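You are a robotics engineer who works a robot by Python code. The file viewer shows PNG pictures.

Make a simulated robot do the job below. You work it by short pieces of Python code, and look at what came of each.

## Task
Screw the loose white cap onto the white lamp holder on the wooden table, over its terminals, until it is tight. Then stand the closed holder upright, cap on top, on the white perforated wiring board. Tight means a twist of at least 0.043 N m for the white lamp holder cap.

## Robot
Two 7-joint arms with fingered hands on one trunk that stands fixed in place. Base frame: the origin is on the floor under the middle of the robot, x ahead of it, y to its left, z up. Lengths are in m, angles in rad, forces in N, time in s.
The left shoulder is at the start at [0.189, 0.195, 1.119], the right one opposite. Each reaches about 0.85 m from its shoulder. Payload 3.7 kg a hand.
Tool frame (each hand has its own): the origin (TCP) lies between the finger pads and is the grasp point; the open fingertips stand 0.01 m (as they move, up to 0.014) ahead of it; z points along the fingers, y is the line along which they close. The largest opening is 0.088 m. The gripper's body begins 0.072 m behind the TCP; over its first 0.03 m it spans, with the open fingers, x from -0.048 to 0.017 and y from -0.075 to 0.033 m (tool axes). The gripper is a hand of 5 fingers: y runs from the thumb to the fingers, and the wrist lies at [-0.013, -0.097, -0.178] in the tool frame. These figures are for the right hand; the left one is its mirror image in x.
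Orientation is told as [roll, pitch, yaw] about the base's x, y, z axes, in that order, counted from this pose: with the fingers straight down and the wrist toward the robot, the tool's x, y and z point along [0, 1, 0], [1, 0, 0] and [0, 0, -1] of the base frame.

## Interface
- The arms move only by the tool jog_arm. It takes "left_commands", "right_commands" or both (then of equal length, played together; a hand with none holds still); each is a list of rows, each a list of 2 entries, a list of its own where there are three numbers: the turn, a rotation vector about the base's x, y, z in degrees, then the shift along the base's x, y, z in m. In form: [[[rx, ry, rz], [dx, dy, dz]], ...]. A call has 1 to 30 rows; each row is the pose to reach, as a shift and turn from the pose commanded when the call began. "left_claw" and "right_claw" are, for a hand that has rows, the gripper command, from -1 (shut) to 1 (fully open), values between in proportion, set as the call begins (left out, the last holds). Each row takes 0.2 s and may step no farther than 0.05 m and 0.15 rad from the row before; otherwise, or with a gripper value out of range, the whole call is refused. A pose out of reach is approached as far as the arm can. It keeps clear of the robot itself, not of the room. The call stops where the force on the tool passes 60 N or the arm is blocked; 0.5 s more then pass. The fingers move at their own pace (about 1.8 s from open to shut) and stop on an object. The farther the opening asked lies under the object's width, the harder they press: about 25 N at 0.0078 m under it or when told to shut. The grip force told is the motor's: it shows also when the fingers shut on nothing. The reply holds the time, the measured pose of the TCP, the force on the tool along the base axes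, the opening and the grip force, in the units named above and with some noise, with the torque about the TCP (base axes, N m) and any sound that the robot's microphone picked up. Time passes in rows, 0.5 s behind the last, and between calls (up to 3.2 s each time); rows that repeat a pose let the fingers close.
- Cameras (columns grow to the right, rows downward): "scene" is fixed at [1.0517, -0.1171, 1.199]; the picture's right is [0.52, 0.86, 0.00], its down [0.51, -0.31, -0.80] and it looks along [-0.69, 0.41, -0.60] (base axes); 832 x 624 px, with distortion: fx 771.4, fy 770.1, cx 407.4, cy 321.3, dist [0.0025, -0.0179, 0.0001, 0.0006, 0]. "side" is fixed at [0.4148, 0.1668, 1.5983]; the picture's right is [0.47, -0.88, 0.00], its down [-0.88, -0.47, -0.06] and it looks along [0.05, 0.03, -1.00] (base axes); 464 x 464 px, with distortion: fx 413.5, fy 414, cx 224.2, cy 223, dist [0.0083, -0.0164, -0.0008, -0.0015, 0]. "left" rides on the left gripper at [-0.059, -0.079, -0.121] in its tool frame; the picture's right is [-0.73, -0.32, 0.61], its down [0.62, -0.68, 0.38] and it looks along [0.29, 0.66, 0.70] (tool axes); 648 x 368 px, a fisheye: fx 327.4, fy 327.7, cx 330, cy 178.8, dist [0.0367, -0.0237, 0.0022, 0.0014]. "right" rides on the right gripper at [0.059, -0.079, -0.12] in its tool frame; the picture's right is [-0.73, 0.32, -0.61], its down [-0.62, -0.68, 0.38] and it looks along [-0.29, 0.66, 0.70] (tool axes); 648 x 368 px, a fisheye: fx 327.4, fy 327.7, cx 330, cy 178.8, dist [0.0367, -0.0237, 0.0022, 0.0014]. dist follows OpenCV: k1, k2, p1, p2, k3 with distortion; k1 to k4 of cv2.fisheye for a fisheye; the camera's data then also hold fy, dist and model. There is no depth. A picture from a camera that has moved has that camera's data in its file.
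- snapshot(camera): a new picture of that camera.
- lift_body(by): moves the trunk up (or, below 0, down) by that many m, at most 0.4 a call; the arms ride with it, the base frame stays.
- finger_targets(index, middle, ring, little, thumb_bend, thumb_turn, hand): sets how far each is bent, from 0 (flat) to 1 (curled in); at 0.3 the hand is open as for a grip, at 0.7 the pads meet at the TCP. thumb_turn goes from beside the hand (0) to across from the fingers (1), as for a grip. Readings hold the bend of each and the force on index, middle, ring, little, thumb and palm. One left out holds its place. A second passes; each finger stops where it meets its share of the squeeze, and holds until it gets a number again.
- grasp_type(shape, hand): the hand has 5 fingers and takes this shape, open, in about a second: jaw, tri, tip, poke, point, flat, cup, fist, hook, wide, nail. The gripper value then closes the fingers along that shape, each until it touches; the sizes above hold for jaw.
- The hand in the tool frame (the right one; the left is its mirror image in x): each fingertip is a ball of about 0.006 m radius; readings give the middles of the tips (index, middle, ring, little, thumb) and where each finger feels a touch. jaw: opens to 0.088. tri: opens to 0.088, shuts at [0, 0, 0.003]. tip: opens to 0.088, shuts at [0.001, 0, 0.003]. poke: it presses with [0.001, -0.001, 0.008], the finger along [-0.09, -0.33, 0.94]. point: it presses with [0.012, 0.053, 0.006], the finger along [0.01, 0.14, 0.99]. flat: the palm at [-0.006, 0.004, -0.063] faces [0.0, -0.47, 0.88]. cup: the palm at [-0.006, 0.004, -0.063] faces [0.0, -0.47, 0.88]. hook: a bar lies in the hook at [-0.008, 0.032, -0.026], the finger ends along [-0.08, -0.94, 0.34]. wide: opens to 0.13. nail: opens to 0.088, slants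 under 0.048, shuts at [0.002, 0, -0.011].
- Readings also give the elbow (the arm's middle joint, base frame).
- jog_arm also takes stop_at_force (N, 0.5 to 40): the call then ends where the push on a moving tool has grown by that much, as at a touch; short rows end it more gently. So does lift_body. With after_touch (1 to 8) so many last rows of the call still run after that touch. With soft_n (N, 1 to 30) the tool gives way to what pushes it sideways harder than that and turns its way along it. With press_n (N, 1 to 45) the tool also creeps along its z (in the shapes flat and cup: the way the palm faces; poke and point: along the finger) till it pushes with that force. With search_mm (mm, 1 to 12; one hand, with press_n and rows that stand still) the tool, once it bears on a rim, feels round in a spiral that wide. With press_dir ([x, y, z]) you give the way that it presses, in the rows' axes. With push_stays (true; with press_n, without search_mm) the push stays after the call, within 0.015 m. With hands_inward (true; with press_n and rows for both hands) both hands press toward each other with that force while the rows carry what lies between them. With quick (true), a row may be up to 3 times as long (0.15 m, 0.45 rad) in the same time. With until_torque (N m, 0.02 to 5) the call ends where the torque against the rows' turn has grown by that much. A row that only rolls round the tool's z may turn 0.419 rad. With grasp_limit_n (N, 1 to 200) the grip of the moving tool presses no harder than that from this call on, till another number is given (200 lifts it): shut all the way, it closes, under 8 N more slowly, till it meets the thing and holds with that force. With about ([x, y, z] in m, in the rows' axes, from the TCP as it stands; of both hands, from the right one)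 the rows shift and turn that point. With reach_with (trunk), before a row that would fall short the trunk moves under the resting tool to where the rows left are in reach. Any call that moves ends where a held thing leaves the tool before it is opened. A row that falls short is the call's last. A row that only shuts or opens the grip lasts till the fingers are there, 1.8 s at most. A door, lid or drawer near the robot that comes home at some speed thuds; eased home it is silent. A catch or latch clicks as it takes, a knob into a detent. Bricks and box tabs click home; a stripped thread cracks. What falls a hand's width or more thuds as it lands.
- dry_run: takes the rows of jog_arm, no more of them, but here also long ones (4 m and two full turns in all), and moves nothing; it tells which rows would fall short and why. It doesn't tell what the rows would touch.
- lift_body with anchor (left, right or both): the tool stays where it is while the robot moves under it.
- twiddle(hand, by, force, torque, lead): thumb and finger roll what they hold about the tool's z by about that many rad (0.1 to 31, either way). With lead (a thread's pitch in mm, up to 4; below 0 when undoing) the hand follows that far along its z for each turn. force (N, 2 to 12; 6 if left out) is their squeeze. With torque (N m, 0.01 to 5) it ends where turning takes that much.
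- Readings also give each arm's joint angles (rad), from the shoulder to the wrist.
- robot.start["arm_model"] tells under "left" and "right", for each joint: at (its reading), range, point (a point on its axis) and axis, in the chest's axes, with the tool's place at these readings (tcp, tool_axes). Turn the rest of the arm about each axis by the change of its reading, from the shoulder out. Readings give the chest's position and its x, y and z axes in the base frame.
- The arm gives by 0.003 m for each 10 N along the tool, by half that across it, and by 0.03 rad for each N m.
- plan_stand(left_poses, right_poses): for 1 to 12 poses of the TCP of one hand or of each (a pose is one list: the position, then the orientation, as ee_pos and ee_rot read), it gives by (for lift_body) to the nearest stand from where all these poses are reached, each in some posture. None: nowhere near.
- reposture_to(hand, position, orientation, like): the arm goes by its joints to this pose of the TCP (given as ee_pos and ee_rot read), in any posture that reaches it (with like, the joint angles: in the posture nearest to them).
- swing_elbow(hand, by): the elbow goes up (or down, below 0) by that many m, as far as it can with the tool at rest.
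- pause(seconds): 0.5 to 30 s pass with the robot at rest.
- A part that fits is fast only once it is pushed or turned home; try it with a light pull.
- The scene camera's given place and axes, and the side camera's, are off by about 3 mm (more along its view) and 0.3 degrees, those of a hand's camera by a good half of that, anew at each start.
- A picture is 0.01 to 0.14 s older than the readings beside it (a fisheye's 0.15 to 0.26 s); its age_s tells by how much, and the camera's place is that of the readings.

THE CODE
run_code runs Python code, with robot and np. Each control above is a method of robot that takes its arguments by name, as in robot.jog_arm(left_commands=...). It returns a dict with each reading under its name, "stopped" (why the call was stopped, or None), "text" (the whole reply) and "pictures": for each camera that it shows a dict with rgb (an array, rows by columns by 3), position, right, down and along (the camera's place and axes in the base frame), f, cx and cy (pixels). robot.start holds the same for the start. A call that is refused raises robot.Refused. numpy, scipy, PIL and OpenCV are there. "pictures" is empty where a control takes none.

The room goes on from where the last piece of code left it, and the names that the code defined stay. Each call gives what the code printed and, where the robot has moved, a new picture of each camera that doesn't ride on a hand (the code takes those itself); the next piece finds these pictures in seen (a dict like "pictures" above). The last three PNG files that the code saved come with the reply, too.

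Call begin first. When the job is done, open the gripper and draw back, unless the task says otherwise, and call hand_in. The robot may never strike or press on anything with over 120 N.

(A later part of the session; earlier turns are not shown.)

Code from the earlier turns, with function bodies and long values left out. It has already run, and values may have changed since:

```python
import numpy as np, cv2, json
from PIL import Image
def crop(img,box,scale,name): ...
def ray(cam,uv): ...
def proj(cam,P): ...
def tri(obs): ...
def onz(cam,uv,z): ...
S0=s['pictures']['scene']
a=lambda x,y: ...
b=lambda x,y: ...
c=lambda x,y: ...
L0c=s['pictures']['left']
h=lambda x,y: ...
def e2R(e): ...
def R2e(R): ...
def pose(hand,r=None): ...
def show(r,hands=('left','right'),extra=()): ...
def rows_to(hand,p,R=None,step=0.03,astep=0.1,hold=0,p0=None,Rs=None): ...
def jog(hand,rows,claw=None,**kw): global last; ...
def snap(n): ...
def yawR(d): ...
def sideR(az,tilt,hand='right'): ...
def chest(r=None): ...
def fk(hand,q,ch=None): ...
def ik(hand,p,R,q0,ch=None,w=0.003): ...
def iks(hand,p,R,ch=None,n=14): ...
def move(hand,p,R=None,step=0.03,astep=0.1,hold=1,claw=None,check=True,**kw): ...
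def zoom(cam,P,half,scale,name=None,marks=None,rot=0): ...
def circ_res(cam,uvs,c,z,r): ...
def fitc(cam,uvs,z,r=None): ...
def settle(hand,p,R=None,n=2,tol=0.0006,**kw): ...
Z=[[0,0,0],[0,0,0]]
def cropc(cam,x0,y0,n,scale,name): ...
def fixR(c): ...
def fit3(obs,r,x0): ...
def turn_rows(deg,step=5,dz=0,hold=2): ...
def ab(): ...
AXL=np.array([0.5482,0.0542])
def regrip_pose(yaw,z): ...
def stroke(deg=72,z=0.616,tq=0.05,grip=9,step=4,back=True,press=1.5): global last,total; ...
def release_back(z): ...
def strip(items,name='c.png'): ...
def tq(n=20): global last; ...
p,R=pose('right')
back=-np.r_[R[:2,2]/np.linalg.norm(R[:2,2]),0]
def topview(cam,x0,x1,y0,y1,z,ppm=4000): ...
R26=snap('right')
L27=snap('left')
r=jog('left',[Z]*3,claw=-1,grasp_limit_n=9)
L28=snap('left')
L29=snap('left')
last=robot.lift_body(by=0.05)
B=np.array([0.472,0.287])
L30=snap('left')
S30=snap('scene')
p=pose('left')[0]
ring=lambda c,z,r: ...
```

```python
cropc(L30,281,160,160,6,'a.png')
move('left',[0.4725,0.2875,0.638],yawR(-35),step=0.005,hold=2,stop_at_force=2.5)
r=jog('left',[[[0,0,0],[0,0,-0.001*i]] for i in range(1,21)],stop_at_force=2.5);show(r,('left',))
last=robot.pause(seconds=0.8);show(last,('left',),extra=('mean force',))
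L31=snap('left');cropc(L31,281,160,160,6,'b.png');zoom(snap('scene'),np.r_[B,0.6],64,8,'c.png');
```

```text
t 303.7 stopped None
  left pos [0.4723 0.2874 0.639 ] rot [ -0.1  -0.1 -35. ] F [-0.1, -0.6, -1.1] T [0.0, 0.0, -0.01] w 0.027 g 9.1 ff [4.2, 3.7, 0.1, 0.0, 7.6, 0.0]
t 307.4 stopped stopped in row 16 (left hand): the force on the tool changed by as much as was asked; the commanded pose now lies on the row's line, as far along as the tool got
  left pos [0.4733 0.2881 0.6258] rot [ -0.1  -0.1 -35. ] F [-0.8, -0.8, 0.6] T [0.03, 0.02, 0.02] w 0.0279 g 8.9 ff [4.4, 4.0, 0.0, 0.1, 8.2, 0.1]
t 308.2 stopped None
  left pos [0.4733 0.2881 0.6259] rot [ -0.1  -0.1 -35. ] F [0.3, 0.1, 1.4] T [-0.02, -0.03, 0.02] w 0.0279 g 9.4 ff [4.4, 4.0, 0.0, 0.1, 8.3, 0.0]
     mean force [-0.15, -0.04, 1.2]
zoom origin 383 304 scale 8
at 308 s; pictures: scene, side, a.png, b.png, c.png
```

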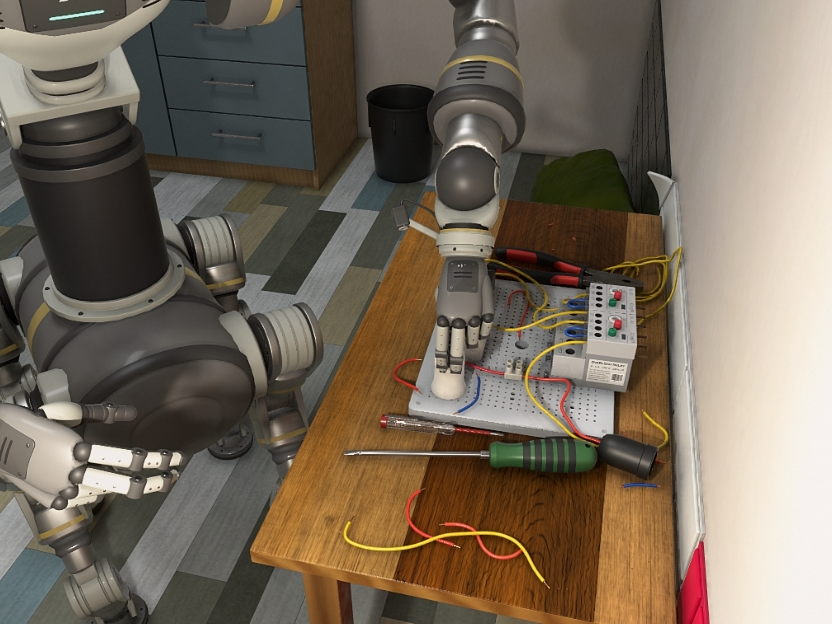

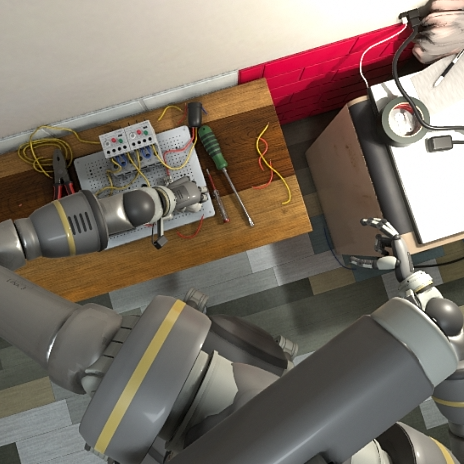

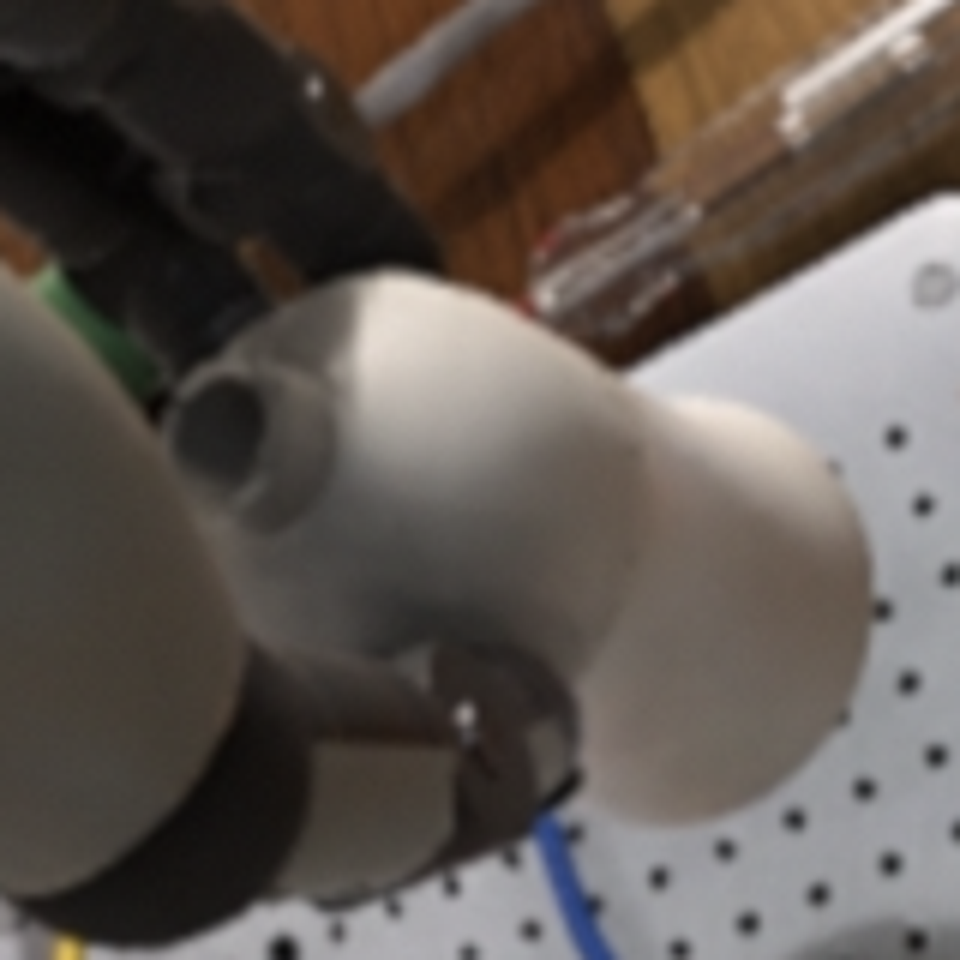

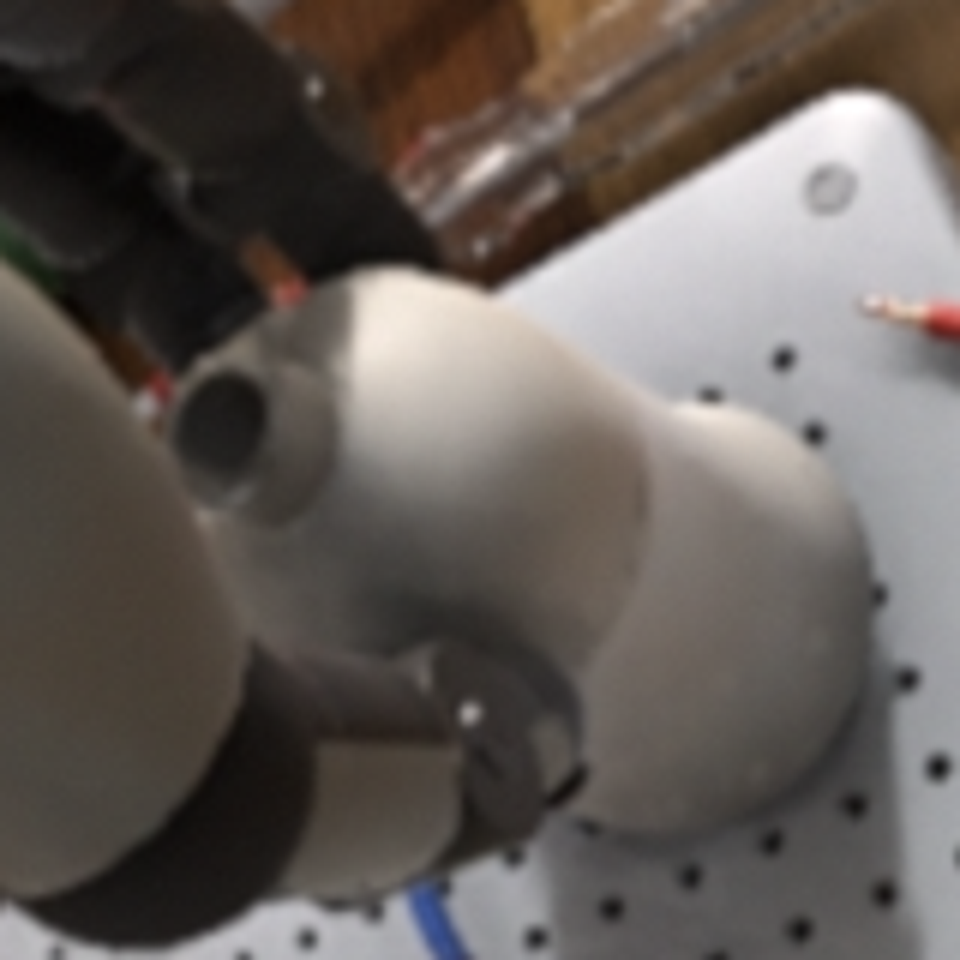

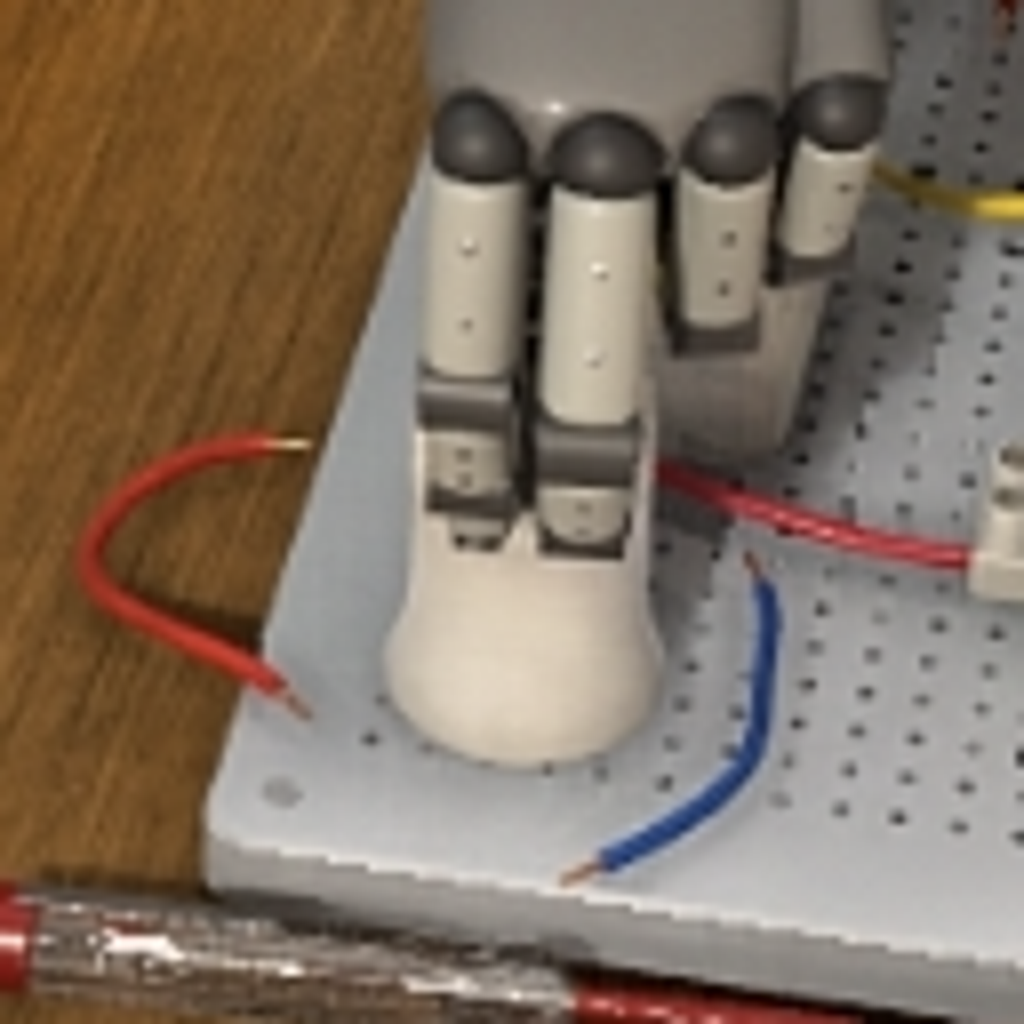

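```python
r=jog('left',[Z]*3,claw=0.3);show(r,('left',))
p=pose('left')[0]
move('left',p+[0,0,0.05],None,step=0.008,hold=1)
last=robot.lift_body(by=0.10);show(last)
r=jog('left',[Z]*2,claw=1)
try: move('left',[0.42,0.42,0.84],None,step=0.02,hold=2)
except RuntimeError as e: print(e)
r=jog('right',[Z]*2,claw=1)
last=robot.pause(seconds=2);show(last)
SF=snap('scene');DF=snap('side');LF=snap('left')
zoom(SF,np.r_[B,0.6],64,8,'a.png')
d=np.abs(cv2.GaussianBlur(SF['rgb'],(3,3),0).astype(int)-cv2.GaussianBlur(S0['rgb'],(3,3),0).astype(int)).max(2)
Image.fromarray(np.hstack([S0['rgb'][200:,240:720],SF['rgb'][200:,240:720],np.repeat(np.clip(d*3,0,255).astype(np.uint8)[200:,240:720,None],3,2)])).save('b.png')
Image.fromarray(LF['rgb']).resize((1296,736),Image.LANCZOS).save('c.png')
```

```text
t 310.4 stopped None
  left pos [0.4734 0.2881 0.6255] rot [ -0.1  -0.1 -35. ] F [0.0, -0.3, 0.0] T [0.0, -0.02, 0.0] w 0.0557 g 0.0 ff [0.1, 0.0, 0.0, 0.0, 0.1, 0.0]
t 312.2 stopped None
  left pos [0.4719 0.2879 0.6752] rot [ -0.2   0.  -35.4] F [-0.5, 0.9, 0.8] T [0.02, -0.01, 0.04] w 0.0557 g 0.1 ff [0.0, 0.0, 0.0, 0.0, 0.0, 0.0]
t 313.9 stopped None
  left pos [0.4733 0.2872 0.7728] rot [ -0.3   0.  -35.2] F [-0.2, -0.2, -0.3] T [0.0, 0.02, 0.03] w 0.0557 g 0.1 ff [0.1, 0.1, 0.0, 0.1, 0.0, 0.0]
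  right pos [ 0.5582 -0.0702  0.8471] rot [59.9  0.1 10.1] F [0.4, -0.6, 0.3] T [-0.01, 0.0, 0.03] w 0.0683 g 0.1 ff [0.0, 0.1, 0.0, 0.0, 0.0, 0.1]
t 321.5 stopped None
  left pos [0.421  0.4204 0.8414] rot [ -0.2  -0.1 -35.2] F [0.2, 0.4, 0.6] T [0.0, 0.03, 0.01] w 0.0828 g 0.2 ff [0.0, 0.0, 0.0, 0.1, 0.0, 0.1]
t 328.9 stopped None
  left pos [0.4211 0.4203 0.8413] rot [ -0.2  -0.1 -35.2] F [0.4, 0.8, -0.1] T [0.03, 0.03, 0.02] w 0.0828 g 0.0 ff [0.0, 0.0, 0.0, 0.0, 0.0, 0.1]
  right pos [ 0.5587 -0.069   0.8495] rot [59.9 -0.1 10.1] F [0.5, -0.7, 0.0] T [-0.02, -0.01, 0.03] w 0.0832 g 0.1 ff [0.0, 0.0, 0.1, 0.1, 0.1, 0.0]
zoom origin 383 304 scale 8
at 329 s; pictures: scene, side, a.png, b.png, c.png
```

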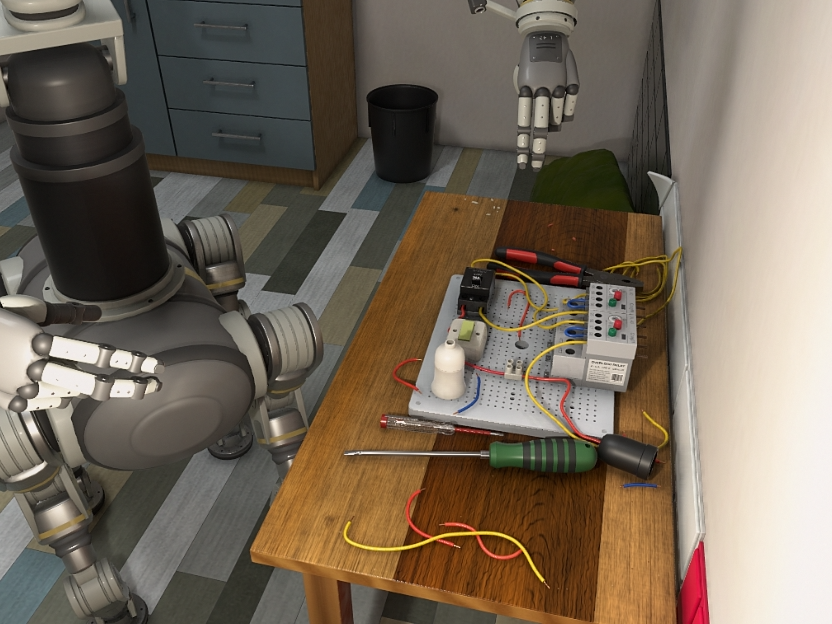

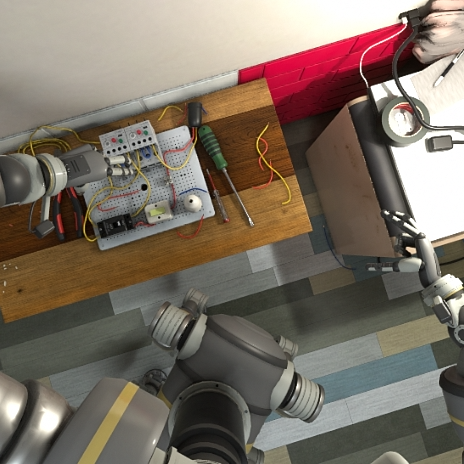

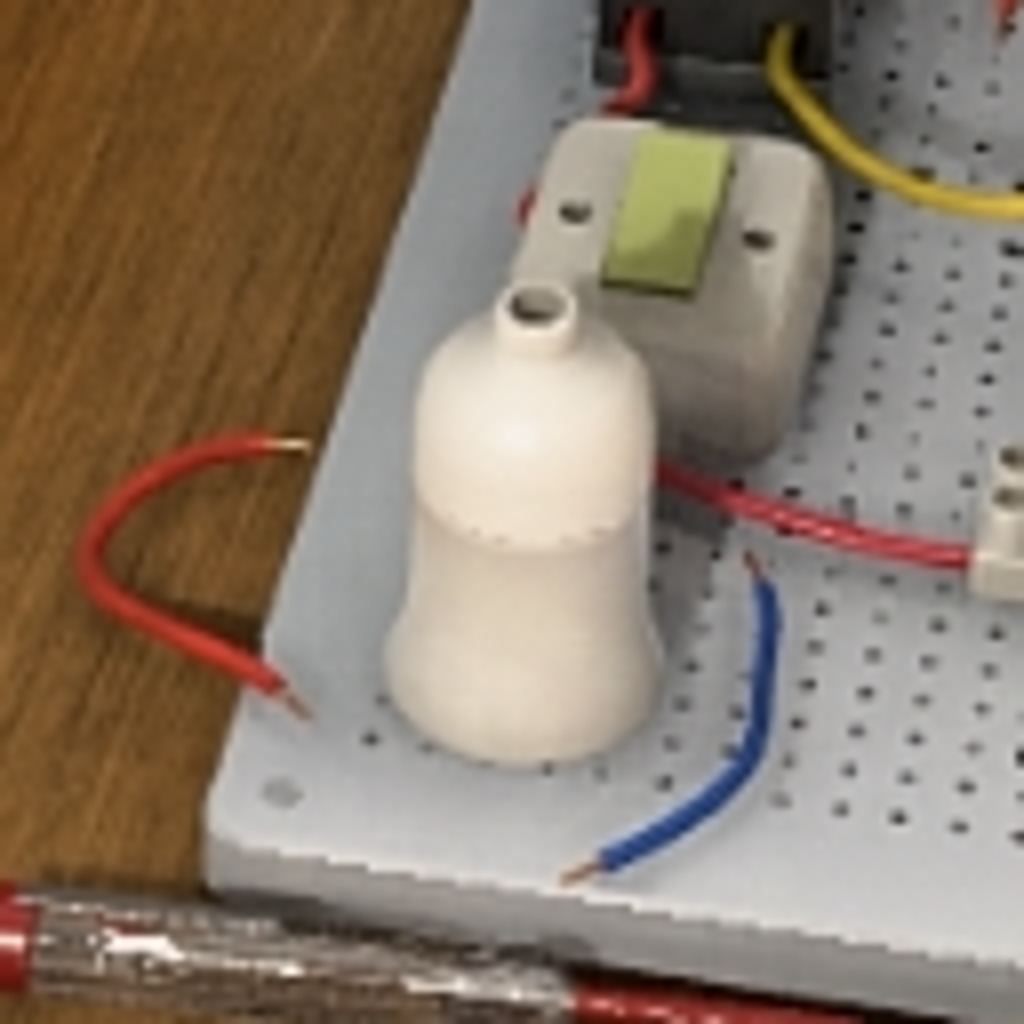

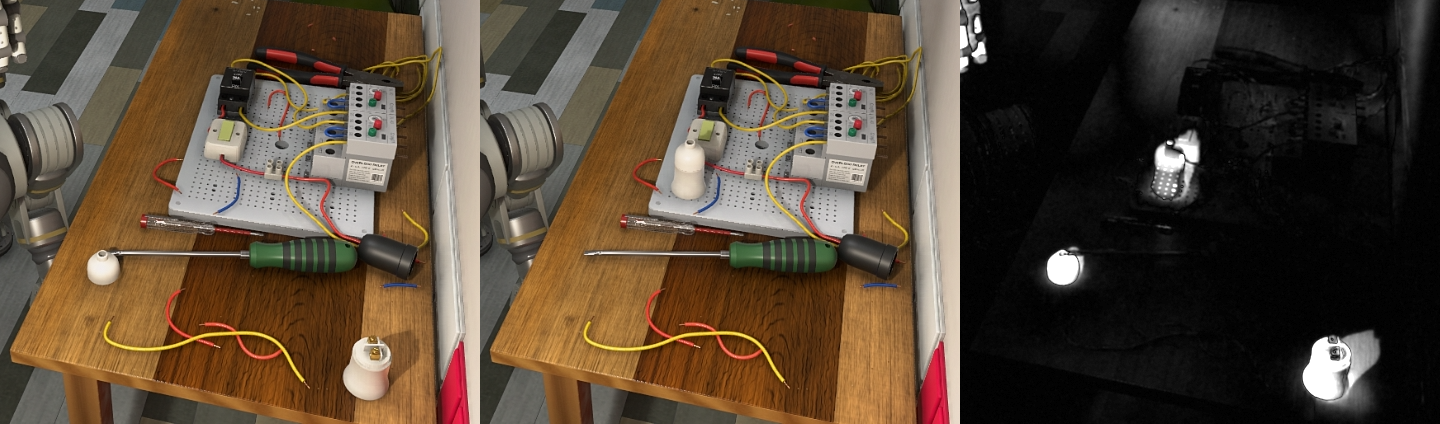

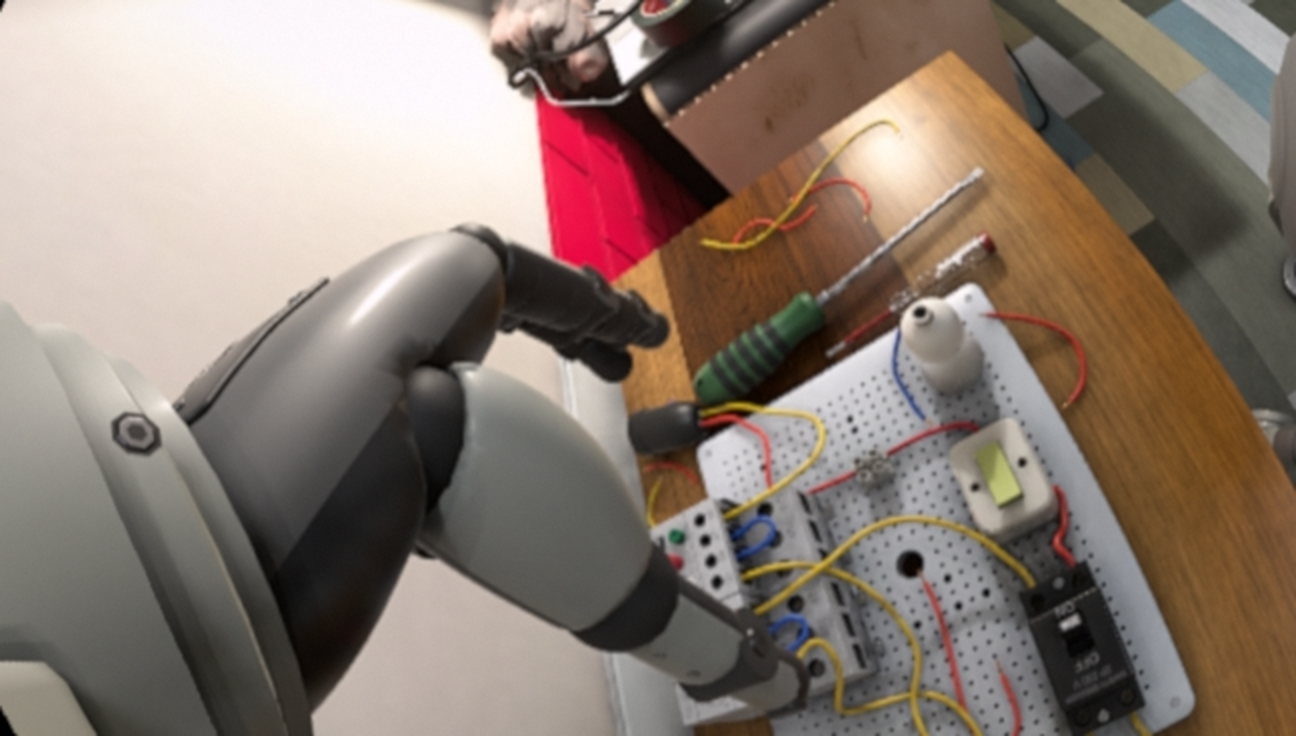

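Request:
hand_in()

```text
Handed in.
```

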